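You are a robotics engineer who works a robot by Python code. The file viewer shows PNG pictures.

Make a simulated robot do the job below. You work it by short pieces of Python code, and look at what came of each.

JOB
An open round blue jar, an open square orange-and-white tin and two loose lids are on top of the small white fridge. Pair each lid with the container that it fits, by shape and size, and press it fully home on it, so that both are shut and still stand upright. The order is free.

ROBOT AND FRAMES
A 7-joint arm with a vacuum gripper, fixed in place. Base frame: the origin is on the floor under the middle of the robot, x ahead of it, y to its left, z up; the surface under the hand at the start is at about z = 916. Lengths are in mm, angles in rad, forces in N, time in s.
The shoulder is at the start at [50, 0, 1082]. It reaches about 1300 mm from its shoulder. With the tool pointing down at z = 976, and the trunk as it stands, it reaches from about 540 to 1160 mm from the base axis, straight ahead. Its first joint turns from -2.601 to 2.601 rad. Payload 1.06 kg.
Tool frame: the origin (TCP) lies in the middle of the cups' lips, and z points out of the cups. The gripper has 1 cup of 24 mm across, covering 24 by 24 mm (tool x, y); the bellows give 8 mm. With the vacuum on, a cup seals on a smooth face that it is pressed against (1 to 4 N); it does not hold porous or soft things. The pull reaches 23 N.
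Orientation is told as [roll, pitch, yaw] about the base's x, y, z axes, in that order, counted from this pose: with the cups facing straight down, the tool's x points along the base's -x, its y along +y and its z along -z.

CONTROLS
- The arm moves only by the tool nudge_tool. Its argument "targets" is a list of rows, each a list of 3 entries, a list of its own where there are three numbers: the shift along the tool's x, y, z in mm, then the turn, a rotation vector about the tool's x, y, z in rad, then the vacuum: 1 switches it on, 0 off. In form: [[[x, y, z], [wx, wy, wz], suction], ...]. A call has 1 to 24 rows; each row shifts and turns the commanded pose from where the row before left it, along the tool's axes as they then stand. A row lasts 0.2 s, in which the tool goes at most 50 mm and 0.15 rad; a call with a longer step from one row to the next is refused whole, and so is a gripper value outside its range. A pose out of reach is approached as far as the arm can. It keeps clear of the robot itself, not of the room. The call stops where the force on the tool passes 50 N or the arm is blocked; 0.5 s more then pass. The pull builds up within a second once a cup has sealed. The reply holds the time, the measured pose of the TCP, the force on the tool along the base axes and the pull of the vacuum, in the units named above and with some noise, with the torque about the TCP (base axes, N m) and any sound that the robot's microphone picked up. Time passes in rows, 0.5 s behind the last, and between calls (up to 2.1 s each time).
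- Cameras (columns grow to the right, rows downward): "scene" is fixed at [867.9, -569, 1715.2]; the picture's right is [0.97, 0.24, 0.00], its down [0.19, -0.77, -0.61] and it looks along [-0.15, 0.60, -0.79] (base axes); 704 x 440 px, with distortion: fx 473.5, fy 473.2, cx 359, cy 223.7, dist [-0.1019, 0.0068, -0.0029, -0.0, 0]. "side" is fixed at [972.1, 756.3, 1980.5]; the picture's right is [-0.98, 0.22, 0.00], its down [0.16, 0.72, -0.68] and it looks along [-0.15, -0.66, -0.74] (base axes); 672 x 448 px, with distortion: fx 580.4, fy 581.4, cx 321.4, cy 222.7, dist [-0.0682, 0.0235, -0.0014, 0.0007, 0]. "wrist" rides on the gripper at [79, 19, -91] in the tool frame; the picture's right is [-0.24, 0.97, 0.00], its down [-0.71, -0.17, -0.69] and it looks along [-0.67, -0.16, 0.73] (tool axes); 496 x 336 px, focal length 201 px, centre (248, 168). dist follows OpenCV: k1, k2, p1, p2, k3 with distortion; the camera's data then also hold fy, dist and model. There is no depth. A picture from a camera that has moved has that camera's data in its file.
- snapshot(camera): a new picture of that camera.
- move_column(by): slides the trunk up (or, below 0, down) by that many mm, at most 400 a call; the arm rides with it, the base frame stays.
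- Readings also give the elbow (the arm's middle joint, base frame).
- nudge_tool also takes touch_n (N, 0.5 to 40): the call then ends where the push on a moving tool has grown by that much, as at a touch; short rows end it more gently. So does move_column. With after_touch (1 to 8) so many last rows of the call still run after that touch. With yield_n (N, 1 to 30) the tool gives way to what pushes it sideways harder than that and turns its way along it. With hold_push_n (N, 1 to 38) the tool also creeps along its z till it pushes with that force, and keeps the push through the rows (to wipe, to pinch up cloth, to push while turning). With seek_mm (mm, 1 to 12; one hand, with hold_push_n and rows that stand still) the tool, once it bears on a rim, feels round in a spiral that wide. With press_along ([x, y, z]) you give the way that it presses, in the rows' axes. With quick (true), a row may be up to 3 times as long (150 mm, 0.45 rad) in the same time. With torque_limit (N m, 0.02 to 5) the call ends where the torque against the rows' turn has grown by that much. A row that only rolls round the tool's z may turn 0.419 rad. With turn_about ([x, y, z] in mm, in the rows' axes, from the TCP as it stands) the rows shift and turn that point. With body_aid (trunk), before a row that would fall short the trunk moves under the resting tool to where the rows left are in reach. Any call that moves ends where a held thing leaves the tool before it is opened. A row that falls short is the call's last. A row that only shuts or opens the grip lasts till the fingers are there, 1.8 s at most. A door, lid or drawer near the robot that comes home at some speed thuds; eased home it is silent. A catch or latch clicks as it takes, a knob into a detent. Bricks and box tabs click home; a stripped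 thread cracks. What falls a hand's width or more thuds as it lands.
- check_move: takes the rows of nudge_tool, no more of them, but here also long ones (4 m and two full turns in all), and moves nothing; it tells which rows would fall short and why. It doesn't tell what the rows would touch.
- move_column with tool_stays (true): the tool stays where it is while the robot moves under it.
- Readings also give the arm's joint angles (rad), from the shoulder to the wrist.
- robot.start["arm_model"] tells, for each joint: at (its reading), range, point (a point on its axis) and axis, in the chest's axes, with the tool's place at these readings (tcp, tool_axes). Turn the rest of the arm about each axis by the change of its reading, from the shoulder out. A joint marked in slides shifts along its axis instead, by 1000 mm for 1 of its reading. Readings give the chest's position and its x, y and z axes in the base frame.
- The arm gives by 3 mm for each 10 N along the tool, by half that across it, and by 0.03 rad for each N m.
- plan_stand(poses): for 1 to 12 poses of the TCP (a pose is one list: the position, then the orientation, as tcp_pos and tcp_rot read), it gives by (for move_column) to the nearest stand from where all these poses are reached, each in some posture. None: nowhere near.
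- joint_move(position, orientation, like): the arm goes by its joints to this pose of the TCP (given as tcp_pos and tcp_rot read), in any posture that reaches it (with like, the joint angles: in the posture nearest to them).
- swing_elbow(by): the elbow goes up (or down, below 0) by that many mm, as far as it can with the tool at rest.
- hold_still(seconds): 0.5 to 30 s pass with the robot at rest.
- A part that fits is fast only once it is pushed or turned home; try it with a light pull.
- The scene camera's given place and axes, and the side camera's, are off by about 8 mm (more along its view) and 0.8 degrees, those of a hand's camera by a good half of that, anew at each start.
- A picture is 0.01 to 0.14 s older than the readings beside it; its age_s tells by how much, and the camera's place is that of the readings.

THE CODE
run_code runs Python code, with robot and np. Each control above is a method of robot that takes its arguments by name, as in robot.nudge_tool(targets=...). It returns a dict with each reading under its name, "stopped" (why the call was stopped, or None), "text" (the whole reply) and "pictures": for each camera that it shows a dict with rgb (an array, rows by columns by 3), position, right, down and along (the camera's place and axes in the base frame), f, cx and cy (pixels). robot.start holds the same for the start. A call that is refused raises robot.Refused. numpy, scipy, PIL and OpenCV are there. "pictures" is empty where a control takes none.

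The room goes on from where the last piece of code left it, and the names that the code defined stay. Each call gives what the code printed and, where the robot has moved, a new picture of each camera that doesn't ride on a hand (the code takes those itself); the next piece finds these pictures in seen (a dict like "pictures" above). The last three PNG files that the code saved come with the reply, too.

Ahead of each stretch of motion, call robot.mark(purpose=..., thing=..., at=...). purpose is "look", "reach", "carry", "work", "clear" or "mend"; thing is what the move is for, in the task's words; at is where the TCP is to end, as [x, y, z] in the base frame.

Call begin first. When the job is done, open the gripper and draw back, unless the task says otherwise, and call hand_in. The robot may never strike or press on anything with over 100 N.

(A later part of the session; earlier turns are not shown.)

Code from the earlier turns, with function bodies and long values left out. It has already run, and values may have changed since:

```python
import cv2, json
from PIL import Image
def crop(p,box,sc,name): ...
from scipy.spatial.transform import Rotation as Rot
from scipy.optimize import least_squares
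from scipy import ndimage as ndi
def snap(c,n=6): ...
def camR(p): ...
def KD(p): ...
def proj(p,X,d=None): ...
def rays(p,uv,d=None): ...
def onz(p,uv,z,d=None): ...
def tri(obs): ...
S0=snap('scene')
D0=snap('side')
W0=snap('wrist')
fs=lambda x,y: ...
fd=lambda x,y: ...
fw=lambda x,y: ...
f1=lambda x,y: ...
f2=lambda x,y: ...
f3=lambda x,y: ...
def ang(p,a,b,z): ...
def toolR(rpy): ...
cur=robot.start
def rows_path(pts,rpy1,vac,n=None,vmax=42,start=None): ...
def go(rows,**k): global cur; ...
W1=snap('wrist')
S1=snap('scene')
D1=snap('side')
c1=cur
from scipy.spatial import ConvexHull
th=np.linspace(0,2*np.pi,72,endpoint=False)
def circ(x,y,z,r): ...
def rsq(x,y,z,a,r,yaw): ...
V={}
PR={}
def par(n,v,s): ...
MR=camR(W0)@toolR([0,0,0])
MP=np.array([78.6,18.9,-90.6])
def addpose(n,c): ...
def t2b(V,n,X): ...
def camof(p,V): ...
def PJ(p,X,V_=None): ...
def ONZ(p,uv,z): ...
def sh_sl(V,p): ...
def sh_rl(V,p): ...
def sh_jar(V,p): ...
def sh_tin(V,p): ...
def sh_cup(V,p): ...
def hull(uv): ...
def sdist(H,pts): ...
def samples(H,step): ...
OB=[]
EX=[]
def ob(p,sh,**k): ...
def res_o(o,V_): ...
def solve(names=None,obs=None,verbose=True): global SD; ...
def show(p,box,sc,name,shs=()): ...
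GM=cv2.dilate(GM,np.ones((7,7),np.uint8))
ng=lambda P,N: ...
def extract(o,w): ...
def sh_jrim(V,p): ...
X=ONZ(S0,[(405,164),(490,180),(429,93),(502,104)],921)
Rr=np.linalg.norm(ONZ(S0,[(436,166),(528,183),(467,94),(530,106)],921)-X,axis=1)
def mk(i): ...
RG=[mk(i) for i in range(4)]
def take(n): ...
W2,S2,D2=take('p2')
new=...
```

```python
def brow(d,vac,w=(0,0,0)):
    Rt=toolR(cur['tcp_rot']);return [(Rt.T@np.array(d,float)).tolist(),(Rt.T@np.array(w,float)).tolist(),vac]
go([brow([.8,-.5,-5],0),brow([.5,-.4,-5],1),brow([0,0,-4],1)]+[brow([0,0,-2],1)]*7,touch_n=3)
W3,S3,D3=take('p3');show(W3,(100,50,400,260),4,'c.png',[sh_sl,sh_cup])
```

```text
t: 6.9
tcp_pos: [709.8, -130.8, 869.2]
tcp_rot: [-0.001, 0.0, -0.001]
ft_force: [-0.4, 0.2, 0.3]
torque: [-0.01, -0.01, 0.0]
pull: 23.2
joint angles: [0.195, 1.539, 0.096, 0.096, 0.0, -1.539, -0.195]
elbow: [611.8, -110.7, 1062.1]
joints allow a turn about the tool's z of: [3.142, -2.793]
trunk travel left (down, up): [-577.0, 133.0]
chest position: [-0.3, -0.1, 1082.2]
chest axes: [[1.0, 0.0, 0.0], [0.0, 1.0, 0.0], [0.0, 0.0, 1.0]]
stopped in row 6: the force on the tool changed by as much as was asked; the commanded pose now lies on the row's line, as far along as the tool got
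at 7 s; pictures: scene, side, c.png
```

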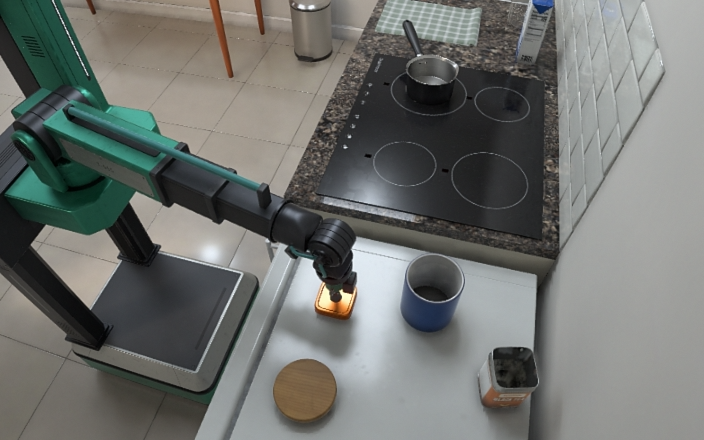

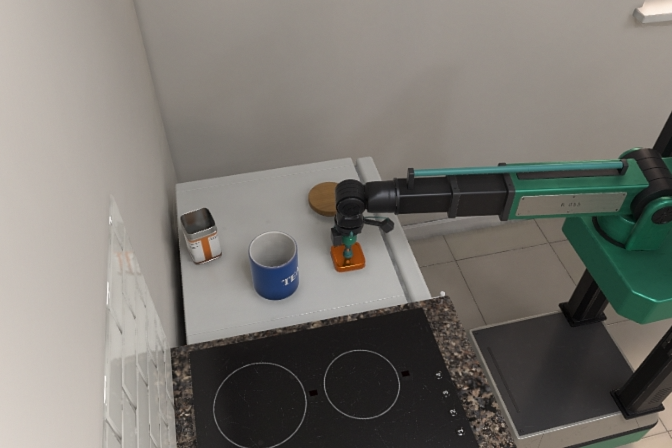

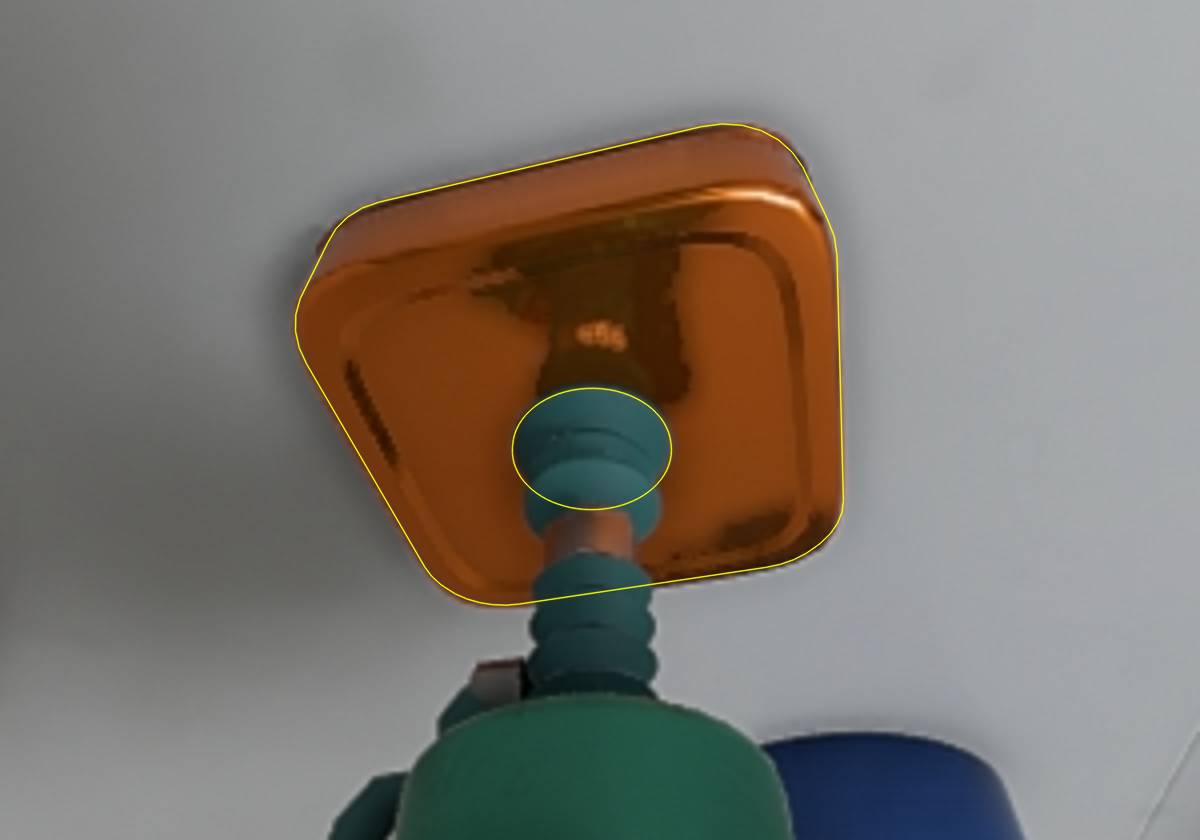

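```python
ctrl=[[710,-131,1040],[830,-235,1090],[1056,-234,1050]]
rows=rows_path(ctrl,[0,0,0.24],1,vmax=40)
# clearance from the jar along the path
P=np.array([cur['tcp_pos']]+ctrl);t=np.linspace(0,1,11)[:,None];C=(1-t)**3*P[0]+3*(1-t)**2*t*P[1]+3*(1-t)*t*t*P[2]+t**3*P[3]
print(np.c_[C,np.linalg.norm(C[:,:2]-V['jar'],axis=1)].round())
ck=robot.check_move(targets=rows)['text'];print(len(rows),ck)
if 'every row' in ck:
    robot.mark(purpose='carry',thing='square lid',at=[1056,-234,984])
    go(rows)
    W4,S4,D4=take('p4');show(W4,(100,0,400,260),4,'c.png',[sh_tin,sh_cup]);show(S4,(460,290,600,420),7,'a.png',[sh_tin,sh_cup]);show(D4,(150,150,250,275),8,'b.png',[sh_tin,sh_cup])
```

```text
[[ 710. -131.  869.  189.]
 [ 713. -134.  917.  186.]
 [ 724. -142.  957.  177.]
 [ 742. -153.  991.  163.]
 [ 767. -168. 1018.  146.]
 [ 798. -183. 1039.  129.]
 [ 837. -198. 1053.  116.]
 [ 882. -212. 1061.  115.]
 [ 933. -224. 1063.  131.]
 [ 991. -231. 1059.  164.]
 [1056. -234. 1050.  210.]]
18 every row is in reach
t: 10.7
tcp_pos: [1059.0, -232.9, 1050.1]
tcp_rot: [0.002, 0.002, 0.238]
ft_force: [0.7, 0.2, -0.6]
torque: [0.01, 0.01, 0.04]
pull: 22.9
joint angles: [0.227, 1.724, 0.284, 0.284, -0.002, -1.728, -0.464]
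elbow: [963.3, -207.8, 1230.9]
joints allow a turn about the tool's z of: [3.491, -2.443]
trunk travel left (down, up): [-577.0, 133.0]
chest position: [-0.4, -0.1, 1082.2]
chest axes: [[1.0, 0.0, 0.0], [0.0, 1.0, 0.0], [0.0, 0.0, 1.0]]
at 11 s; pictures: scene, side, c.png, a.png, b.png
```

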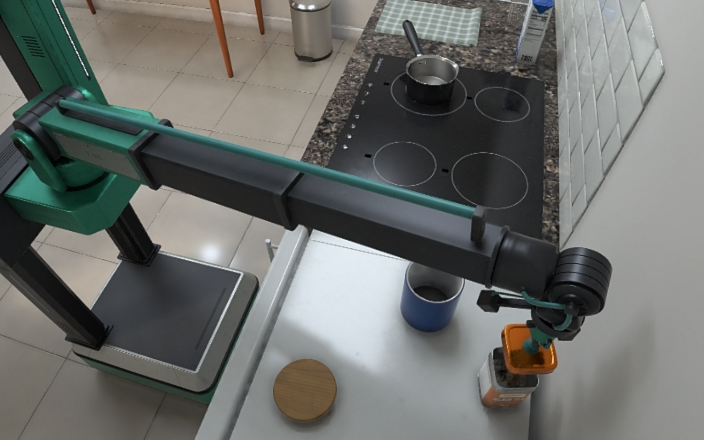

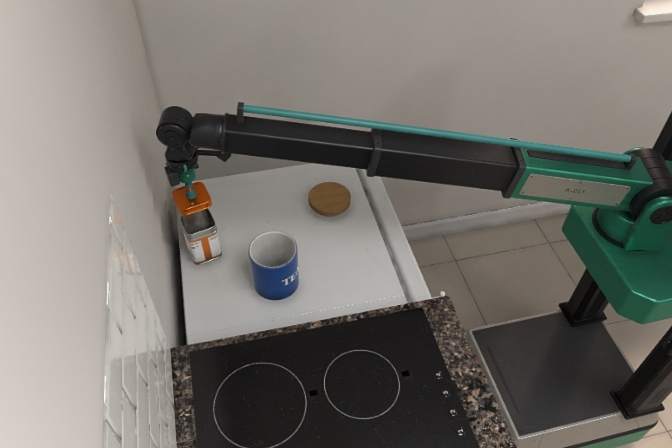

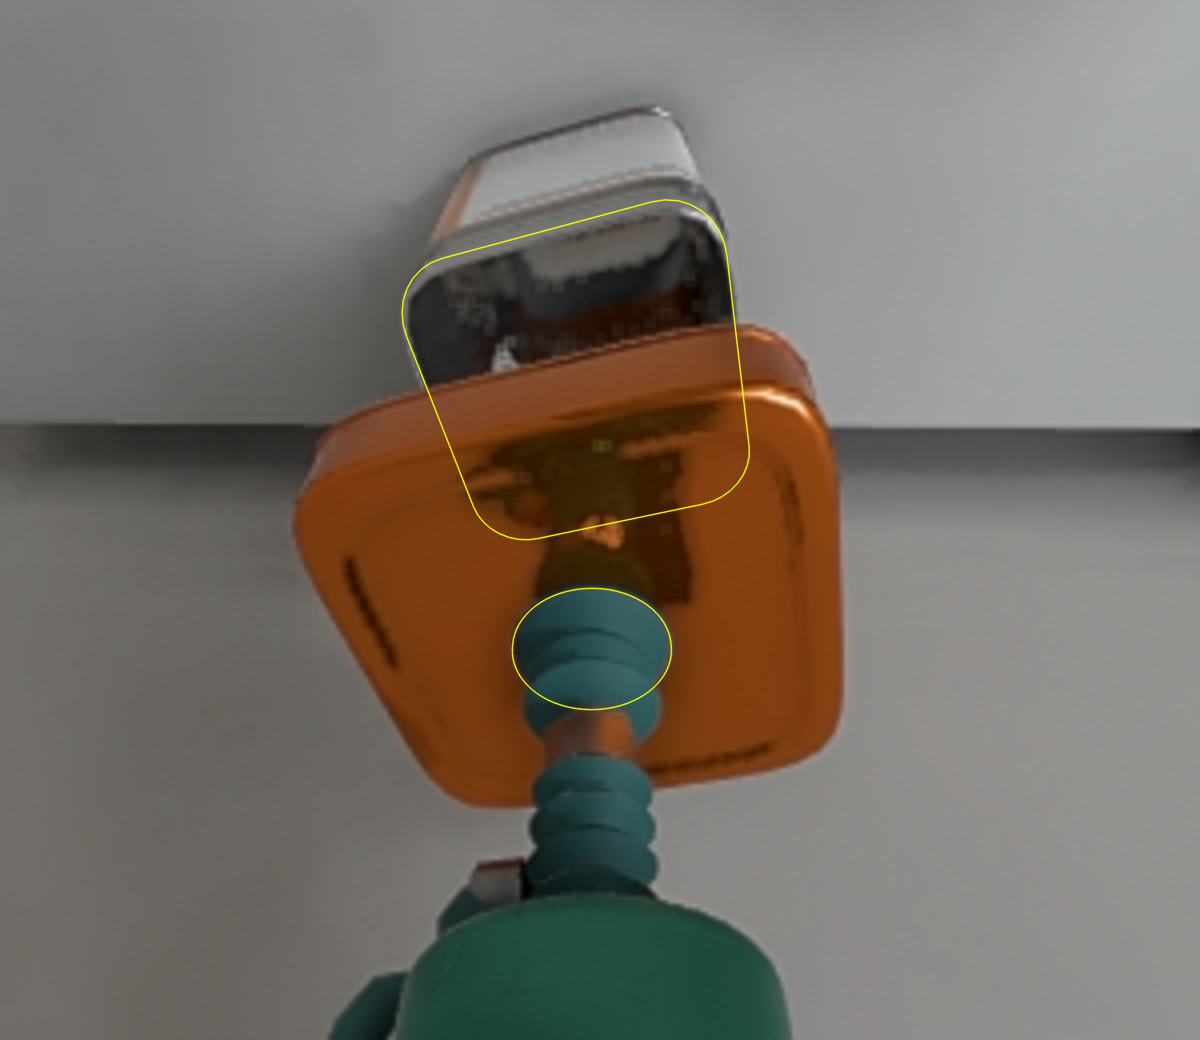

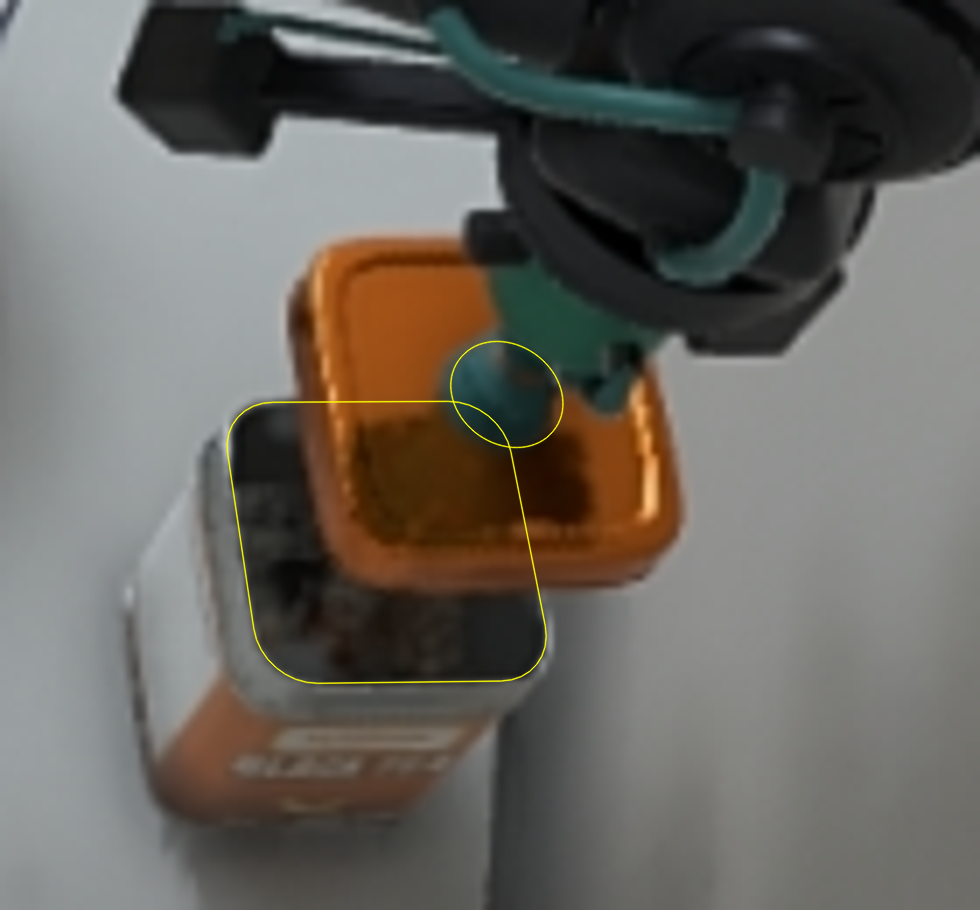

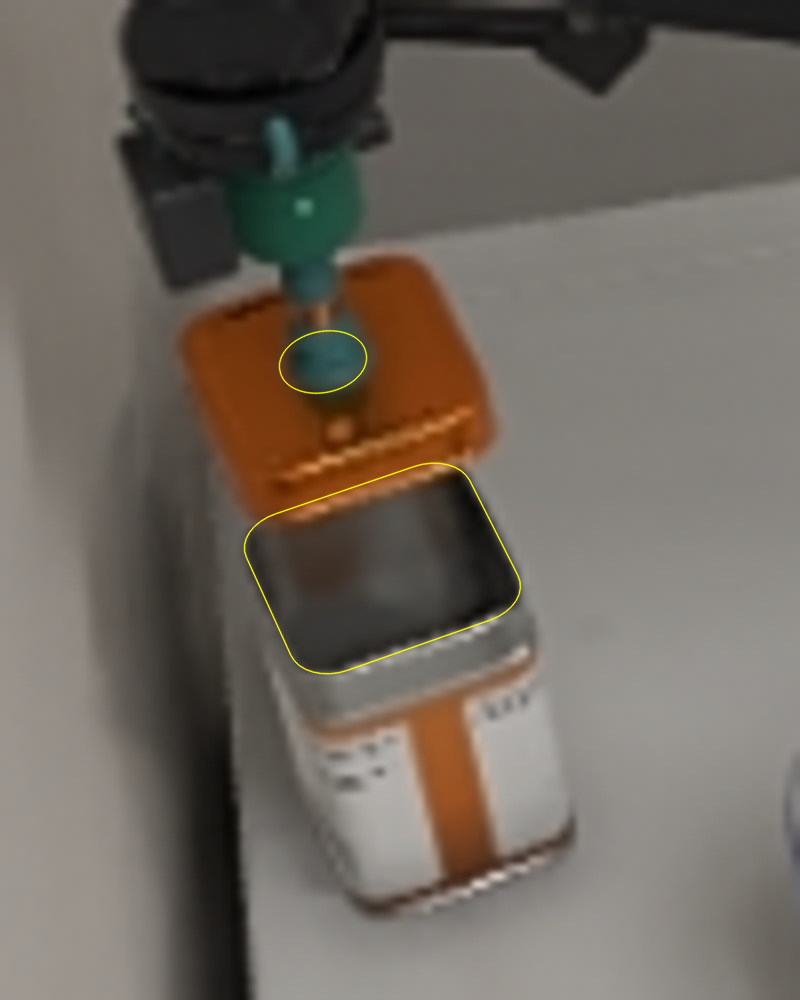

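```python
for p in(W0,W1,W2,W3,W4):
    c=PR[p['pose']][0];Rt=toolR(c[3:]);print(p['pose'],(p['position']-Rt@MP),c[:3],Rot.from_matrix(camR(p).T@MR@Rt.T).as_rotvec().round(4).tolist())
def addpose(n,c): par(n,list(c['tcp_pos'])+list(c['tcp_rot']),[.9,.9,.7,.002,.002,.002])
for n in['p0','p1','p2','p3','p4']:PR[n][1][:]=[.9,.9,.7,.002,.002,.002]
# lid with a rolled bead at its foot; held pose: offset (base-like axes at yaw 0), rpy
par('bead',[.5],.4);PR['sls'][1][3]=1.5;PR['sls'][0][3]=2.5
def lidpts(V):
    a,r,h,e=V['sls'];b=V['bead'][0]
    return np.vstack([rsq(0,0,0,a,r,0),rsq(0,0,.7,a+b,r+b,0),rsq(0,0,h-e,a,r,0),rsq(0,0,h-.3*e,a-.3*e,r-.3*e,0),rsq(0,0,h,a-e,r-e,0)])
def sh_sl2(V,p): return Rot.from_euler('z',V['sl'][2]).apply(lidpts(V))+[*V['sl'][:2],V['zt'][0]]
for o in OB:
    if o['sh'] is sh_sl:o['sh']=sh_sl2
par('hs',[0.3,0.5,-19.3,0,0,-.004],[2,2,2,.004,.004,.02])
def held(V,n,key,X):
    Y=Rot.from_euler('xyz',V[key][3:]).apply(X)+V[key][:3]
    return Rot.from_euler('xyz',V[n][3:]).apply(Y)+V[n][:3]
def sh_hs(V,p): return held(V,p['pose'],'hs',lidpts(V))
def outside(p,sh,d=3): return lambda P,N:sdist(hull(PJ(p,sh(V,p))),P)>d
new=[ob(W3,sh_sl2,m=ng,mode=[0,0,1]),ob(W3,sh_hs,m=ng,mode=[0,0,1],w=.5),ob(W4,sh_hs,m=lambda P,N:ng(P,N)&~((P[:,1]<105)&(P[:,0]>203)&(P[:,0]<287)),mode=[0,0,1]),
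 ob(W4,sh_tin,m=outside(W4,sh_hs),mode='up',off=[0,1.5]),
 ob(S4,sh_hs,off=[-1.3,0],mode=[-.7,0,.7],m=lambda P,N:~((P[:,0]>523)&(P[:,1]<344))),ob(D4,sh_hs,off=[1,0],mode=[-.7,0,.7],m=lambda P,N:~((P[:,0]<195)&(P[:,1]<189)))]
for w_ in(2.5,1.5):
    for o in new:extract(o,w_)
    solve(verbose=w_==1.5)
print('lid bottom centre',held(V,'p4','hs',np.zeros(3)),V['p4'][5]+V['hs'][5])
show(W4,(100,0,400,260),4,'c.png');show(S4,(460,290,600,420),7,'a.png',[sh_tin,sh_cup]);show(D4,(150,150,250,275),8,'b.png',[sh_tin,sh_cup])
```

```text
p0 [ 655.581  305.531 1139.219] [ 655.5  305.7 1139.4] [0.001, -0.0, 0.001]
p1 [ 709.881 -123.569 1007.919] [ 708.1 -124.7 1009.8] [-0.0002, -0.0017, 0.0022]
p2 [ 707.681 -129.269  882.019] [ 709.1 -129.1  883.5] [-0.0007, -0.0041, 0.0031]
p3 [ 710.681 -129.669  867.419] [ 709.8 -130.8  869.2] [0.0013, -0.0039, 0.0017]
p4 [1057.921 -232.803 1049.505] [1059.  -232.9 1050.1] [-0.0026, -0.0029, -0.0008]
scene [  0.372  -0.44  -12.055   0.005   0.003   0.016] +- [1.404 1.065 1.414 0.001 0.001 0.001]
side [ 1.351 -0.157  8.045 -0.     0.002 -0.004] +- [1.951 1.716 2.023 0.001 0.001 0.001]
wrist [-0.606  0.092 -3.862  0.005 -0.009  0.002] +- [0.21  0.186 0.304 0.001 0.002 0.002]
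zt [849.814] +- [0.511]
sl [ 710.452 -130.091   -0.002] +- [0.464 0.453 0.003]
sls [37.843 14.654 17.346  0.885] +- [0.131 0.269 0.421 0.717]
rl [ 710.329 -329.999] +- [0.617 0.634]
rls [57.09  26.532 16.727  1.355] +- [0.157 0.538 0.386 0.405]
jar [896.372 -98.433] +- [0.481 0.474]
jars [ 54.799 122.734   1.412   2.218  51.597] +- [0.129 0.356 0.966 0.404 0.119]
tin [1056.953 -233.38     0.241] +- [0.683 0.676 0.005]
tins [ 35.328  13.861 113.729] +- [0.117 0.402 0.541]
cup [12.315  0.636] +- [0.061 0.39 ]
p0 [ 655.66   305.962 1139.55    -0.002   -0.001   -0.   ] +- [0.722 0.719 0.52  0.001 0.001 0.001]
p1 [ 708.905 -124.477 1009.933    0.001    0.      -0.001] +- [0.441 0.439 0.365 0.001 0.001 0.001]
hz [916.449] +- [0.53]
ring0 [777.379 236.563  74.401] +- [0.657 0.623 0.172]
ring1 [981.499 236.101  89.437] +- [0.755 0.711 0.19 ]
ring2 [791.426 515.708 105.744] +- [20. 20. 20.]
ring3 [991.648 531.117  74.475] +- [1.185 1.114 0.272]
p2 [ 708.785 -129.231  883.85    -0.001   -0.      -0.001] +- [0.446 0.446 0.393 0.001 0.002 0.001]
p3 [ 710.442 -130.735  868.653   -0.001    0.      -0.001] +- [0.451 0.449 0.403 0.002 0.002 0.002]
p4 [1057.668 -233.135 1050.032    0.002    0.002    0.238] +- [0.653 0.665 0.491 0.002 0.002 0.002]
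bead [0.649] +- [0.116]
hs [ -0.136   0.664 -18.466   0.      0.     -0.002] +- [0.206 0.092 0.347 0.003 0.003 0.004]
[('wristp0', 'sh_cup', 32, 0.1), ('wristp1', 'sh_cup', 33, 0.1), ('scenep1', 'sh_cup', 23, 0.09), ('sidep1', 'sh_cup', 16, 0.14), ('scenep0', 'sh_cup', 16, 0.26), ('sidep0', 'sh_cup', 24, 0.3), ('scenep0', 'sh_sl2', 58, 0.17), ('scenep0', 'sh_rl', 64, 0.14), ('scenep0', 'sh_jar', 76, 0.11), ('scenep0', 'sh_tin', 75, 0.2), ('scenep0', 'sh_jrim', 82, 0.11), ('sidep0', 'sh_sl2', 55, 0.09), ('sidep0', 'sh_rl', 62, 0.1), ('sidep0', 'sh_jar', 66, 0.11), ('sidep0', 'sh_tin', 48, 0.19), ('sidep0', 'sh_jrim', 64, 0.09), ('wristp1', 'sh_sl2', 126, 0.17), ('wristp1', 'sh_rl', 151, 0.11), ('wristp1', 'sh_jar', 57, 0.08), ('wristp0', 'sh_sl2', 74, 0.15), ('wristp0', 'sh_jar', 73, 0.14), ('wristp1', 'sh_jrim', 53, 0.12), ('wristp0', 'sh_jrim', 60, 0.15), ('scenep0', 'sh_ring', 42, 0.09), ('scenep0', 'sh_ring', 52, 0.1), ('scenep0', 'sh_ring', 36, 0.06), ('sidep0', 'sh_ring', 57, 0.08), ('sidep0', 'sh_ring', 59, 0.09), ('wristp0', 'sh_ring', 46, 0.09), ('wristp0', 'sh_ring', 22, 0.11), ('wristp0', 'sh_ring', 43, 0.08), ('wristp1', 'sh_ring', 30, 0.1), ('wristp2', 'sh_sl2', 173, 0.16), ('wristp2', 'sh_rl', 64, 0.08), ('wristp2', 'sh_jar', 82, 0.1), ('wristp3', 'sh_sl2', 190, 0.19), ('wristp3', 'sh_hs', 190, 0.18), ('wristp4', 'sh_hs', 145, 0.22), ('wristp4', 'sh_tin', 62, 0.19), ('scenep4', 'sh_hs', 71, 0.19), ('sidep4', 'sh_hs', 47, 0.19)]
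lid bottom centre [1057.339 -232.504 1031.567] 0.2362610383094809
at 11 s; pictures: c.png, a.png, b.png
```

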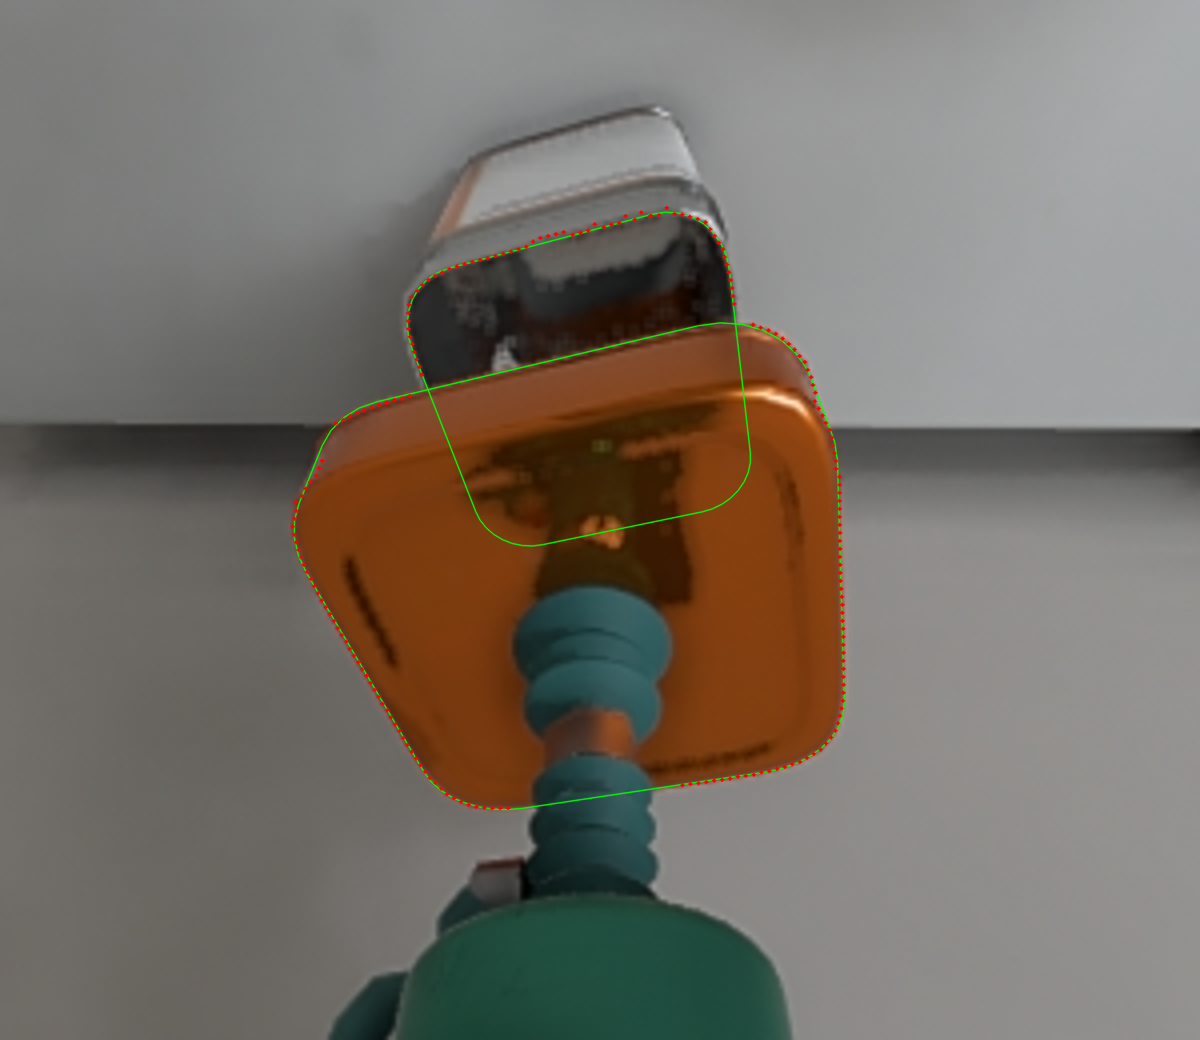

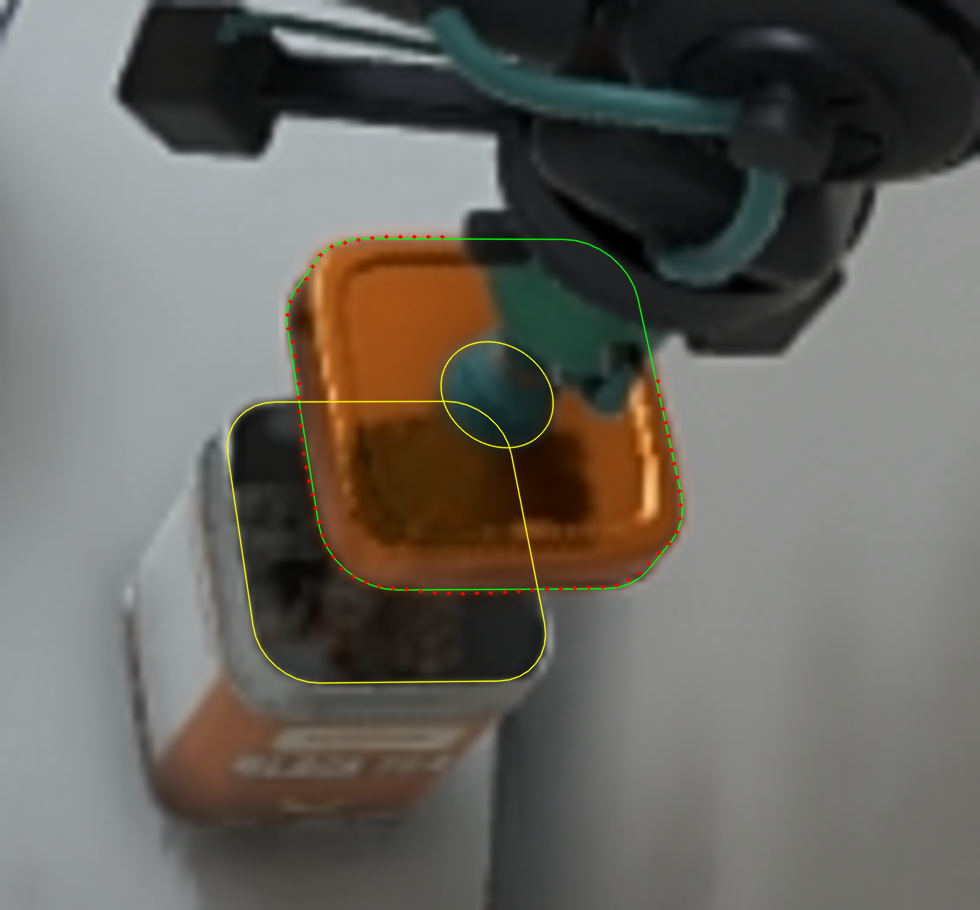

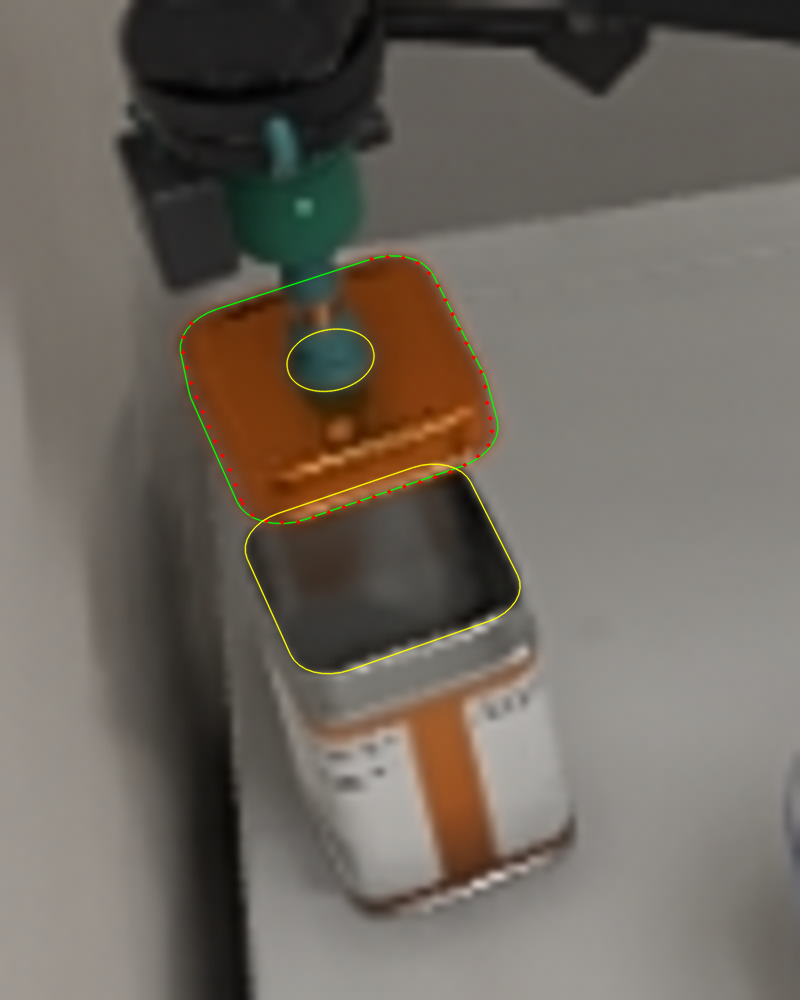

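```python
def rel(d,vac,n,drpy=(0,0,0)): return rows_path([np.array(cur['tcp_pos'])+d],np.array(cur['tcp_rot'])+drpy,vac,n=n)
go(rel([-.4,-.9,-56],1,4,[-.001,-.001,.004]))
W5,S5,D5=take('p5')
def notgrip(p):
    def m(P,N):
        G=np.vstack([circ(0,0,0,13),circ(0,0,-45,28),circ(-45,0,-45,25),circ(0,0,-100,48),circ(-45,0,-100,25),circ(0,0,-200,60)])
        return sdist(hull(PJ(p,t2b(V,p['pose'],G))),P)>1
    return m
new=[ob(W5,sh_hs,m=lambda P,N:ng(P,N)&(N[:,1]>-.6),mode=[0,0,1],w=.5),
 ob(W5,sh_tin,m=outside(W5,sh_hs,2.5),mode='up'),
 ob(S5,sh_hs,mode=[-.7,0,.7],m=notgrip(S5)),ob(D5,sh_hs,mode=[-.7,0,.7],m=notgrip(D5))]
for w_ in(2.5,1.5):
    for o in new:extract(o,w_)
    solve(verbose=False)
print(V['p5'],'tin',V['tin'],V['tins'],V['zt'],'lid bottom centre',held(V,'p5','hs',np.zeros(3)),V['p5'][5]+V['hs'][5])
show(W5,(150,20,330,150),7,'c.png');show(S5,(460,310,580,420),8,'a.png',[sh_tin,sh_cup]);show(D5,(160,180,240,275),10,'b.png',[sh_tin,sh_cup])
```

```text
t: 11.9
tcp_pos: [1056.3, -233.6, 993.0]
tcp_rot: [0.0, 0.003, 0.246]
ft_force: [-0.3, 0.1, -0.5]
torque: [0.01, 0.01, -0.01]
pull: 23.0
joint angles: [0.227, 1.67, 0.279, 0.279, -0.002, -1.672, -0.475]
elbow: [965.7, -210.1, 1176.6]
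joints allow a turn about the tool's z of: [3.491, -2.443]
trunk travel left (down, up): [-577.0, 133.0]
chest position: [-0.4, 0.0, 1082.2]
chest axes: [[1.0, 0.0, 0.0001], [0.0, 1.0, -0.0001], [-0.0001, 0.0001, 1.0]]
[1056.87  -233.815  992.78    -0.       0.003    0.246] tin [1056.626 -233.311    0.241] [ 35.292  13.827 113.913] [849.758] lid bottom centre [1056.481 -233.228  974.159] 0.24381588670396023
at 12 s; pictures: scene, side, c.png, a.png, b.png
```

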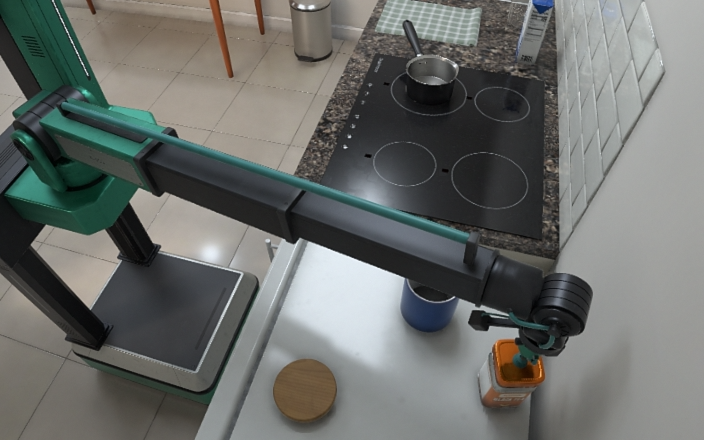

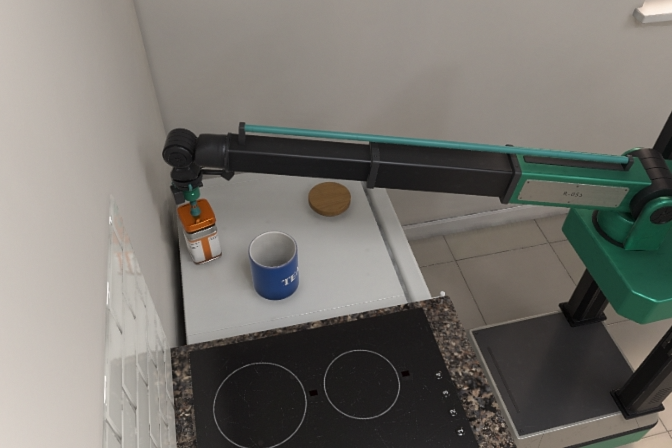

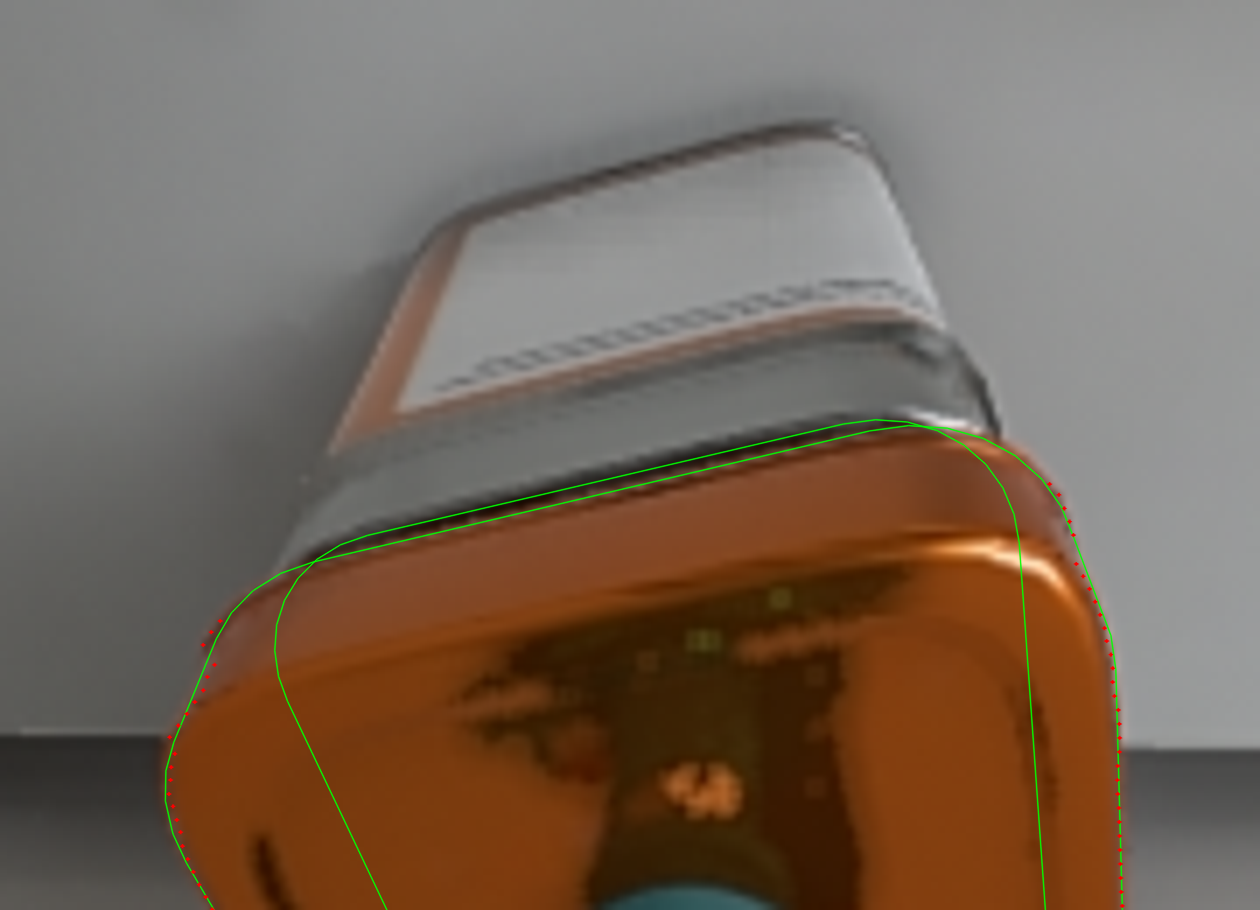

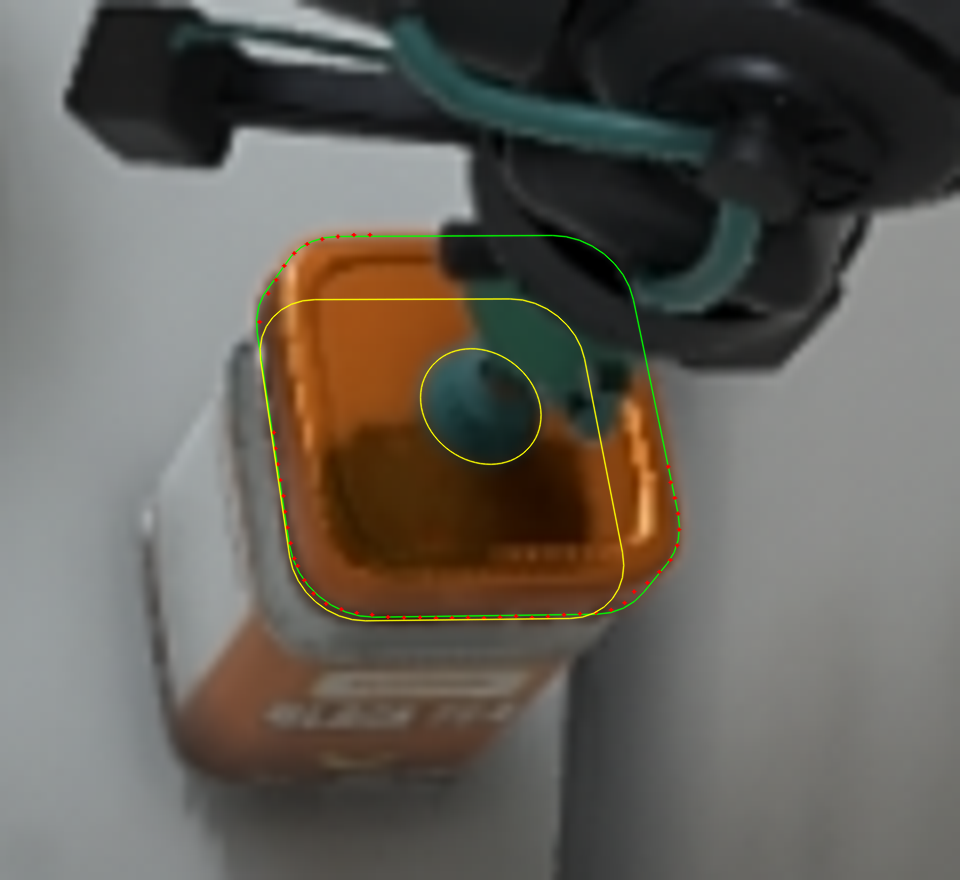

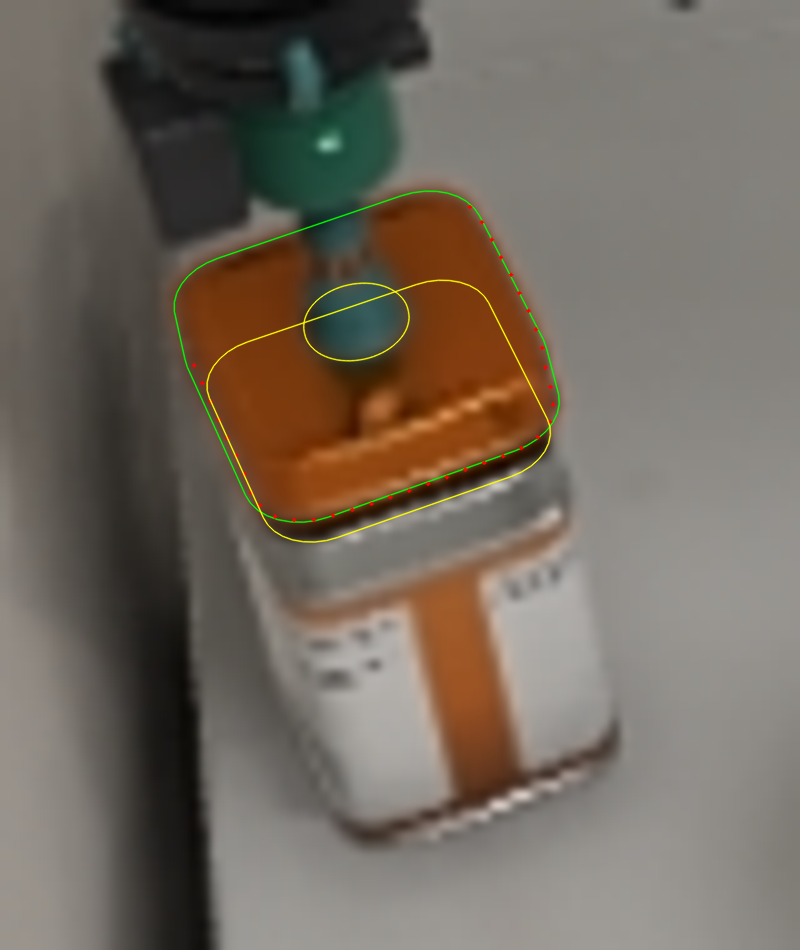

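```python
robot.mark(purpose='work',thing='square lid onto the tin',at=[1056.9,-233.8,966])
go([brow([0.1,0,-4],1,[0,-.002,-.004]),brow([0,0,-4],1)]+[brow([0,0,-2],1)]*11,touch_n=6)
W6,S6,D6=take('p6')
show(W6,(150,20,330,150),7,'c.png',[sh_hs]);show(S6,(460,310,580,420),8,'a.png');show(D6,(160,180,240,275),10,'b.png')
```

```text
t: 15.3
tcp_pos: [1055.6, -233.8, 968.7]
tcp_rot: [-0.001, -0.001, 0.246]
ft_force: [0.4, -1.0, 2.2]
torque: [0.02, 0.07, 0.02]
pull: 23.1
joint angles: [0.229, 1.646, 0.278, 0.278, 0.0, -1.646, -0.475]
elbow: [963.1, -211.1, 1153.2]
joints allow a turn about the tool's z of: [3.491, -2.443]
trunk travel left (down, up): [-577.0, 133.0]
chest position: [-0.5, 0.0, 1082.2]
chest axes: [[1.0, 0.0, 0.0002], [0.0, 1.0, -0.0001], [-0.0002, 0.0001, 1.0]]
stopped in row 13: the force on the tool changed by as much as was asked; the commanded pose now lies on the row's line, as far along as the tool got
at 15 s; pictures: scene, side, c.png, a.png, b.png
```

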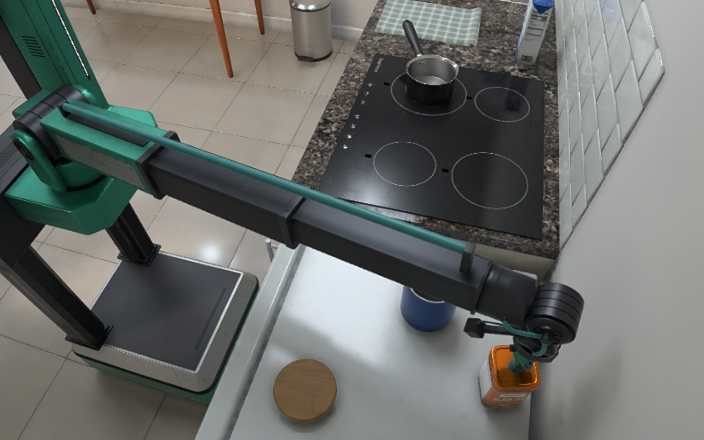

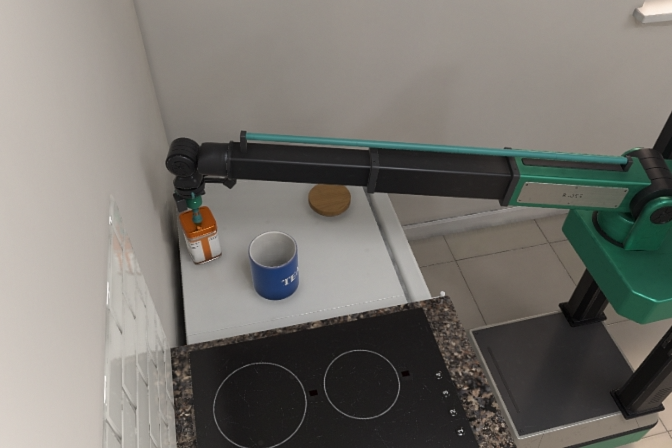

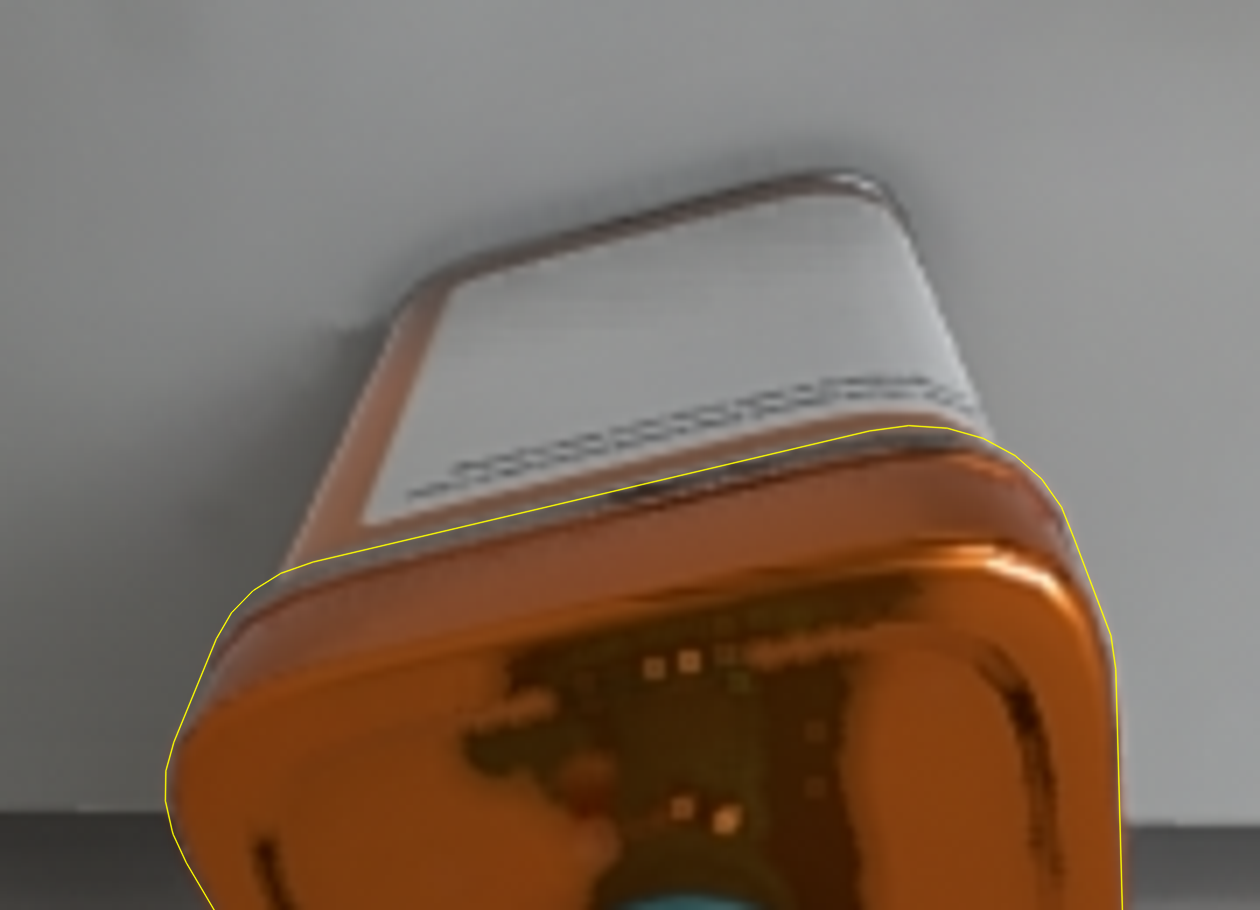

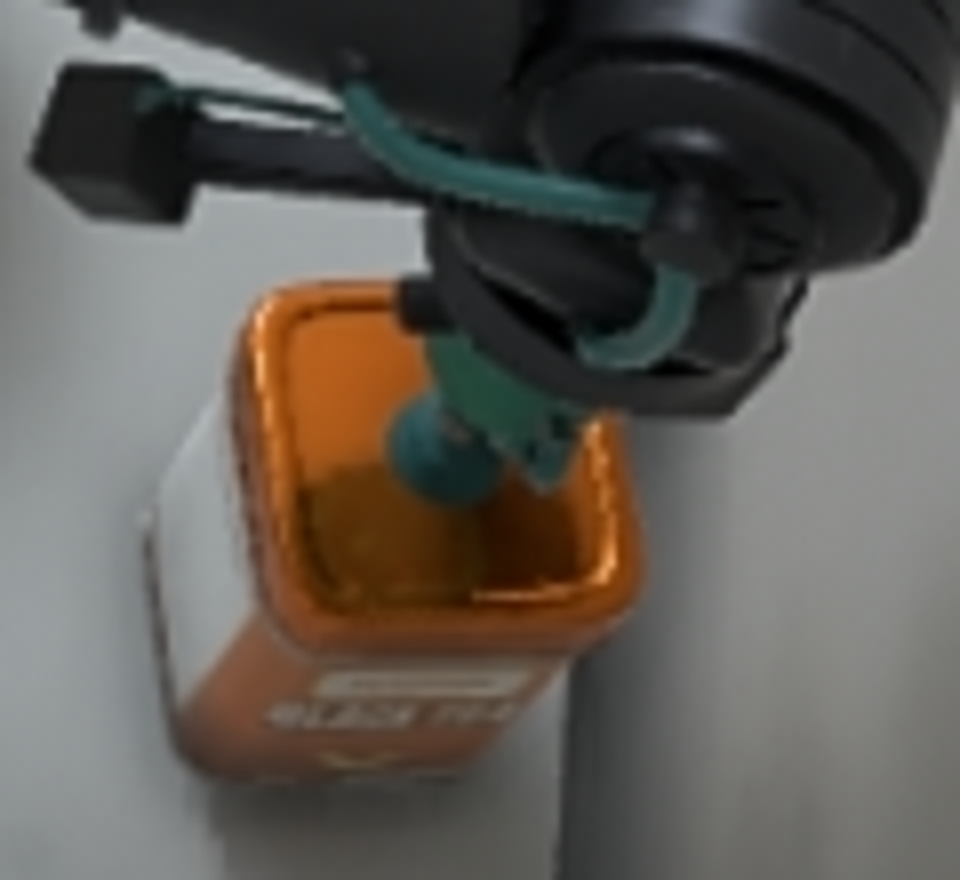

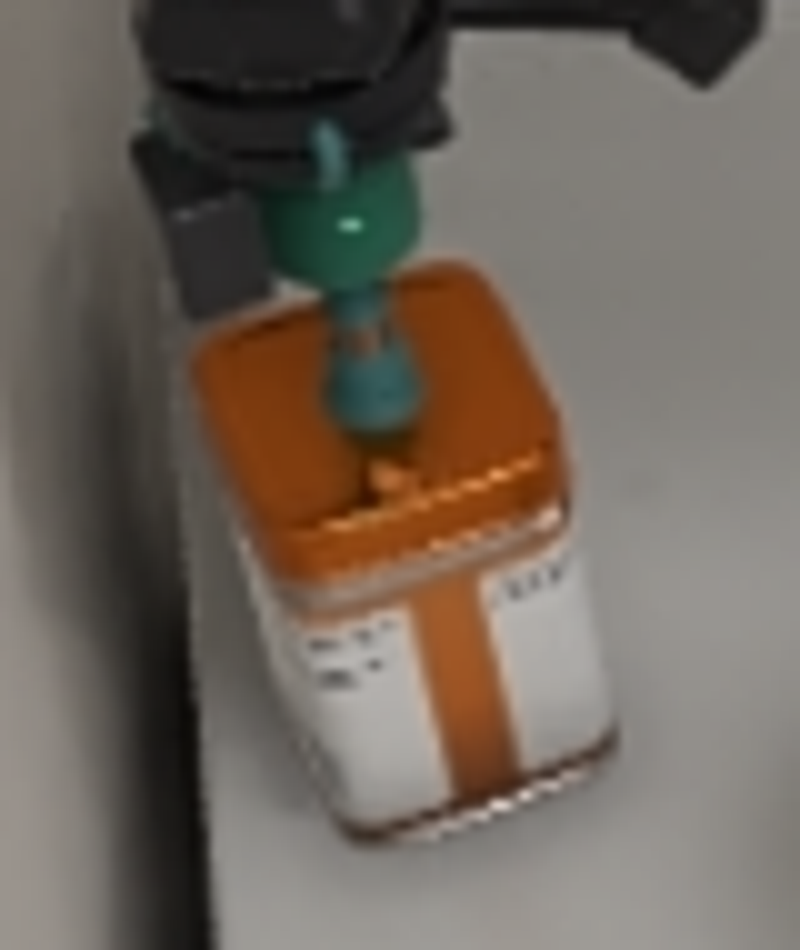

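```python
def fit_sl(n,W,S,D,init=None):
    key='L'+n
    par(key,init if init is not None else list(held(V,n,'hs',np.zeros(3)))+[0,0,.242],[4,4,4,.1,.1,.05])
    def sh_free(V,p): return Rot.from_euler('xyz',V[key][3:]).apply(lidpts(V))+V[key][:3]
    new=[ob(W,sh_free,m=ng,mode=[0,0,1]),ob(S,sh_free,mode=[-.7,0,.7],m=lambda P,N:notgrip(S)(P,N)&(N[:,1]<.5)),ob(D,sh_free,mode=[-.7,0,.7],m=notgrip(D))]
    for w_ in(5,3,1.5):
        for o in new:extract(o,w_ if o['p'] is W else min(w_,2))
        solve(names=[key,n],obs=new,verbose=w_==1.5)
    print('lid in tool',Rot.from_euler('xyz',V[n][3:]).inv().apply(Rot.from_euler('xyz',V[key][3:]).apply([0,0,18.5])+V[key][:3]-V[n][:3]))
    show(W,(150,20,330,220),6,'c.png');show(S,(460,310,580,420),8,'a.png');show(D,(160,180,240,275),10,'b.png')
    OB[:]=[o for o in OB if not any(o is q for q in new)]
fit_sl('p6',W6,S6,D6)
```

```text
Lp6 [1057.04  -233.537  950.682    0.002   -0.038    0.241] +- [0.167 0.242 0.3   0.007 0.006 0.004]
p6 [1055.583 -234.487  968.474   -0.001   -0.001    0.246] +- [0.198 0.241 0.355 0.002 0.002 0.002]
[('wristp6', 'sh_free', 187, 0.21), ('scenep6', 'sh_free', 18, 0.13), ('sidep6', 'sh_free', 37, 0.2)]
lid in tool [0.943 0.527 0.693]
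at 15 s; pictures: c.png, a.png, b.png
```

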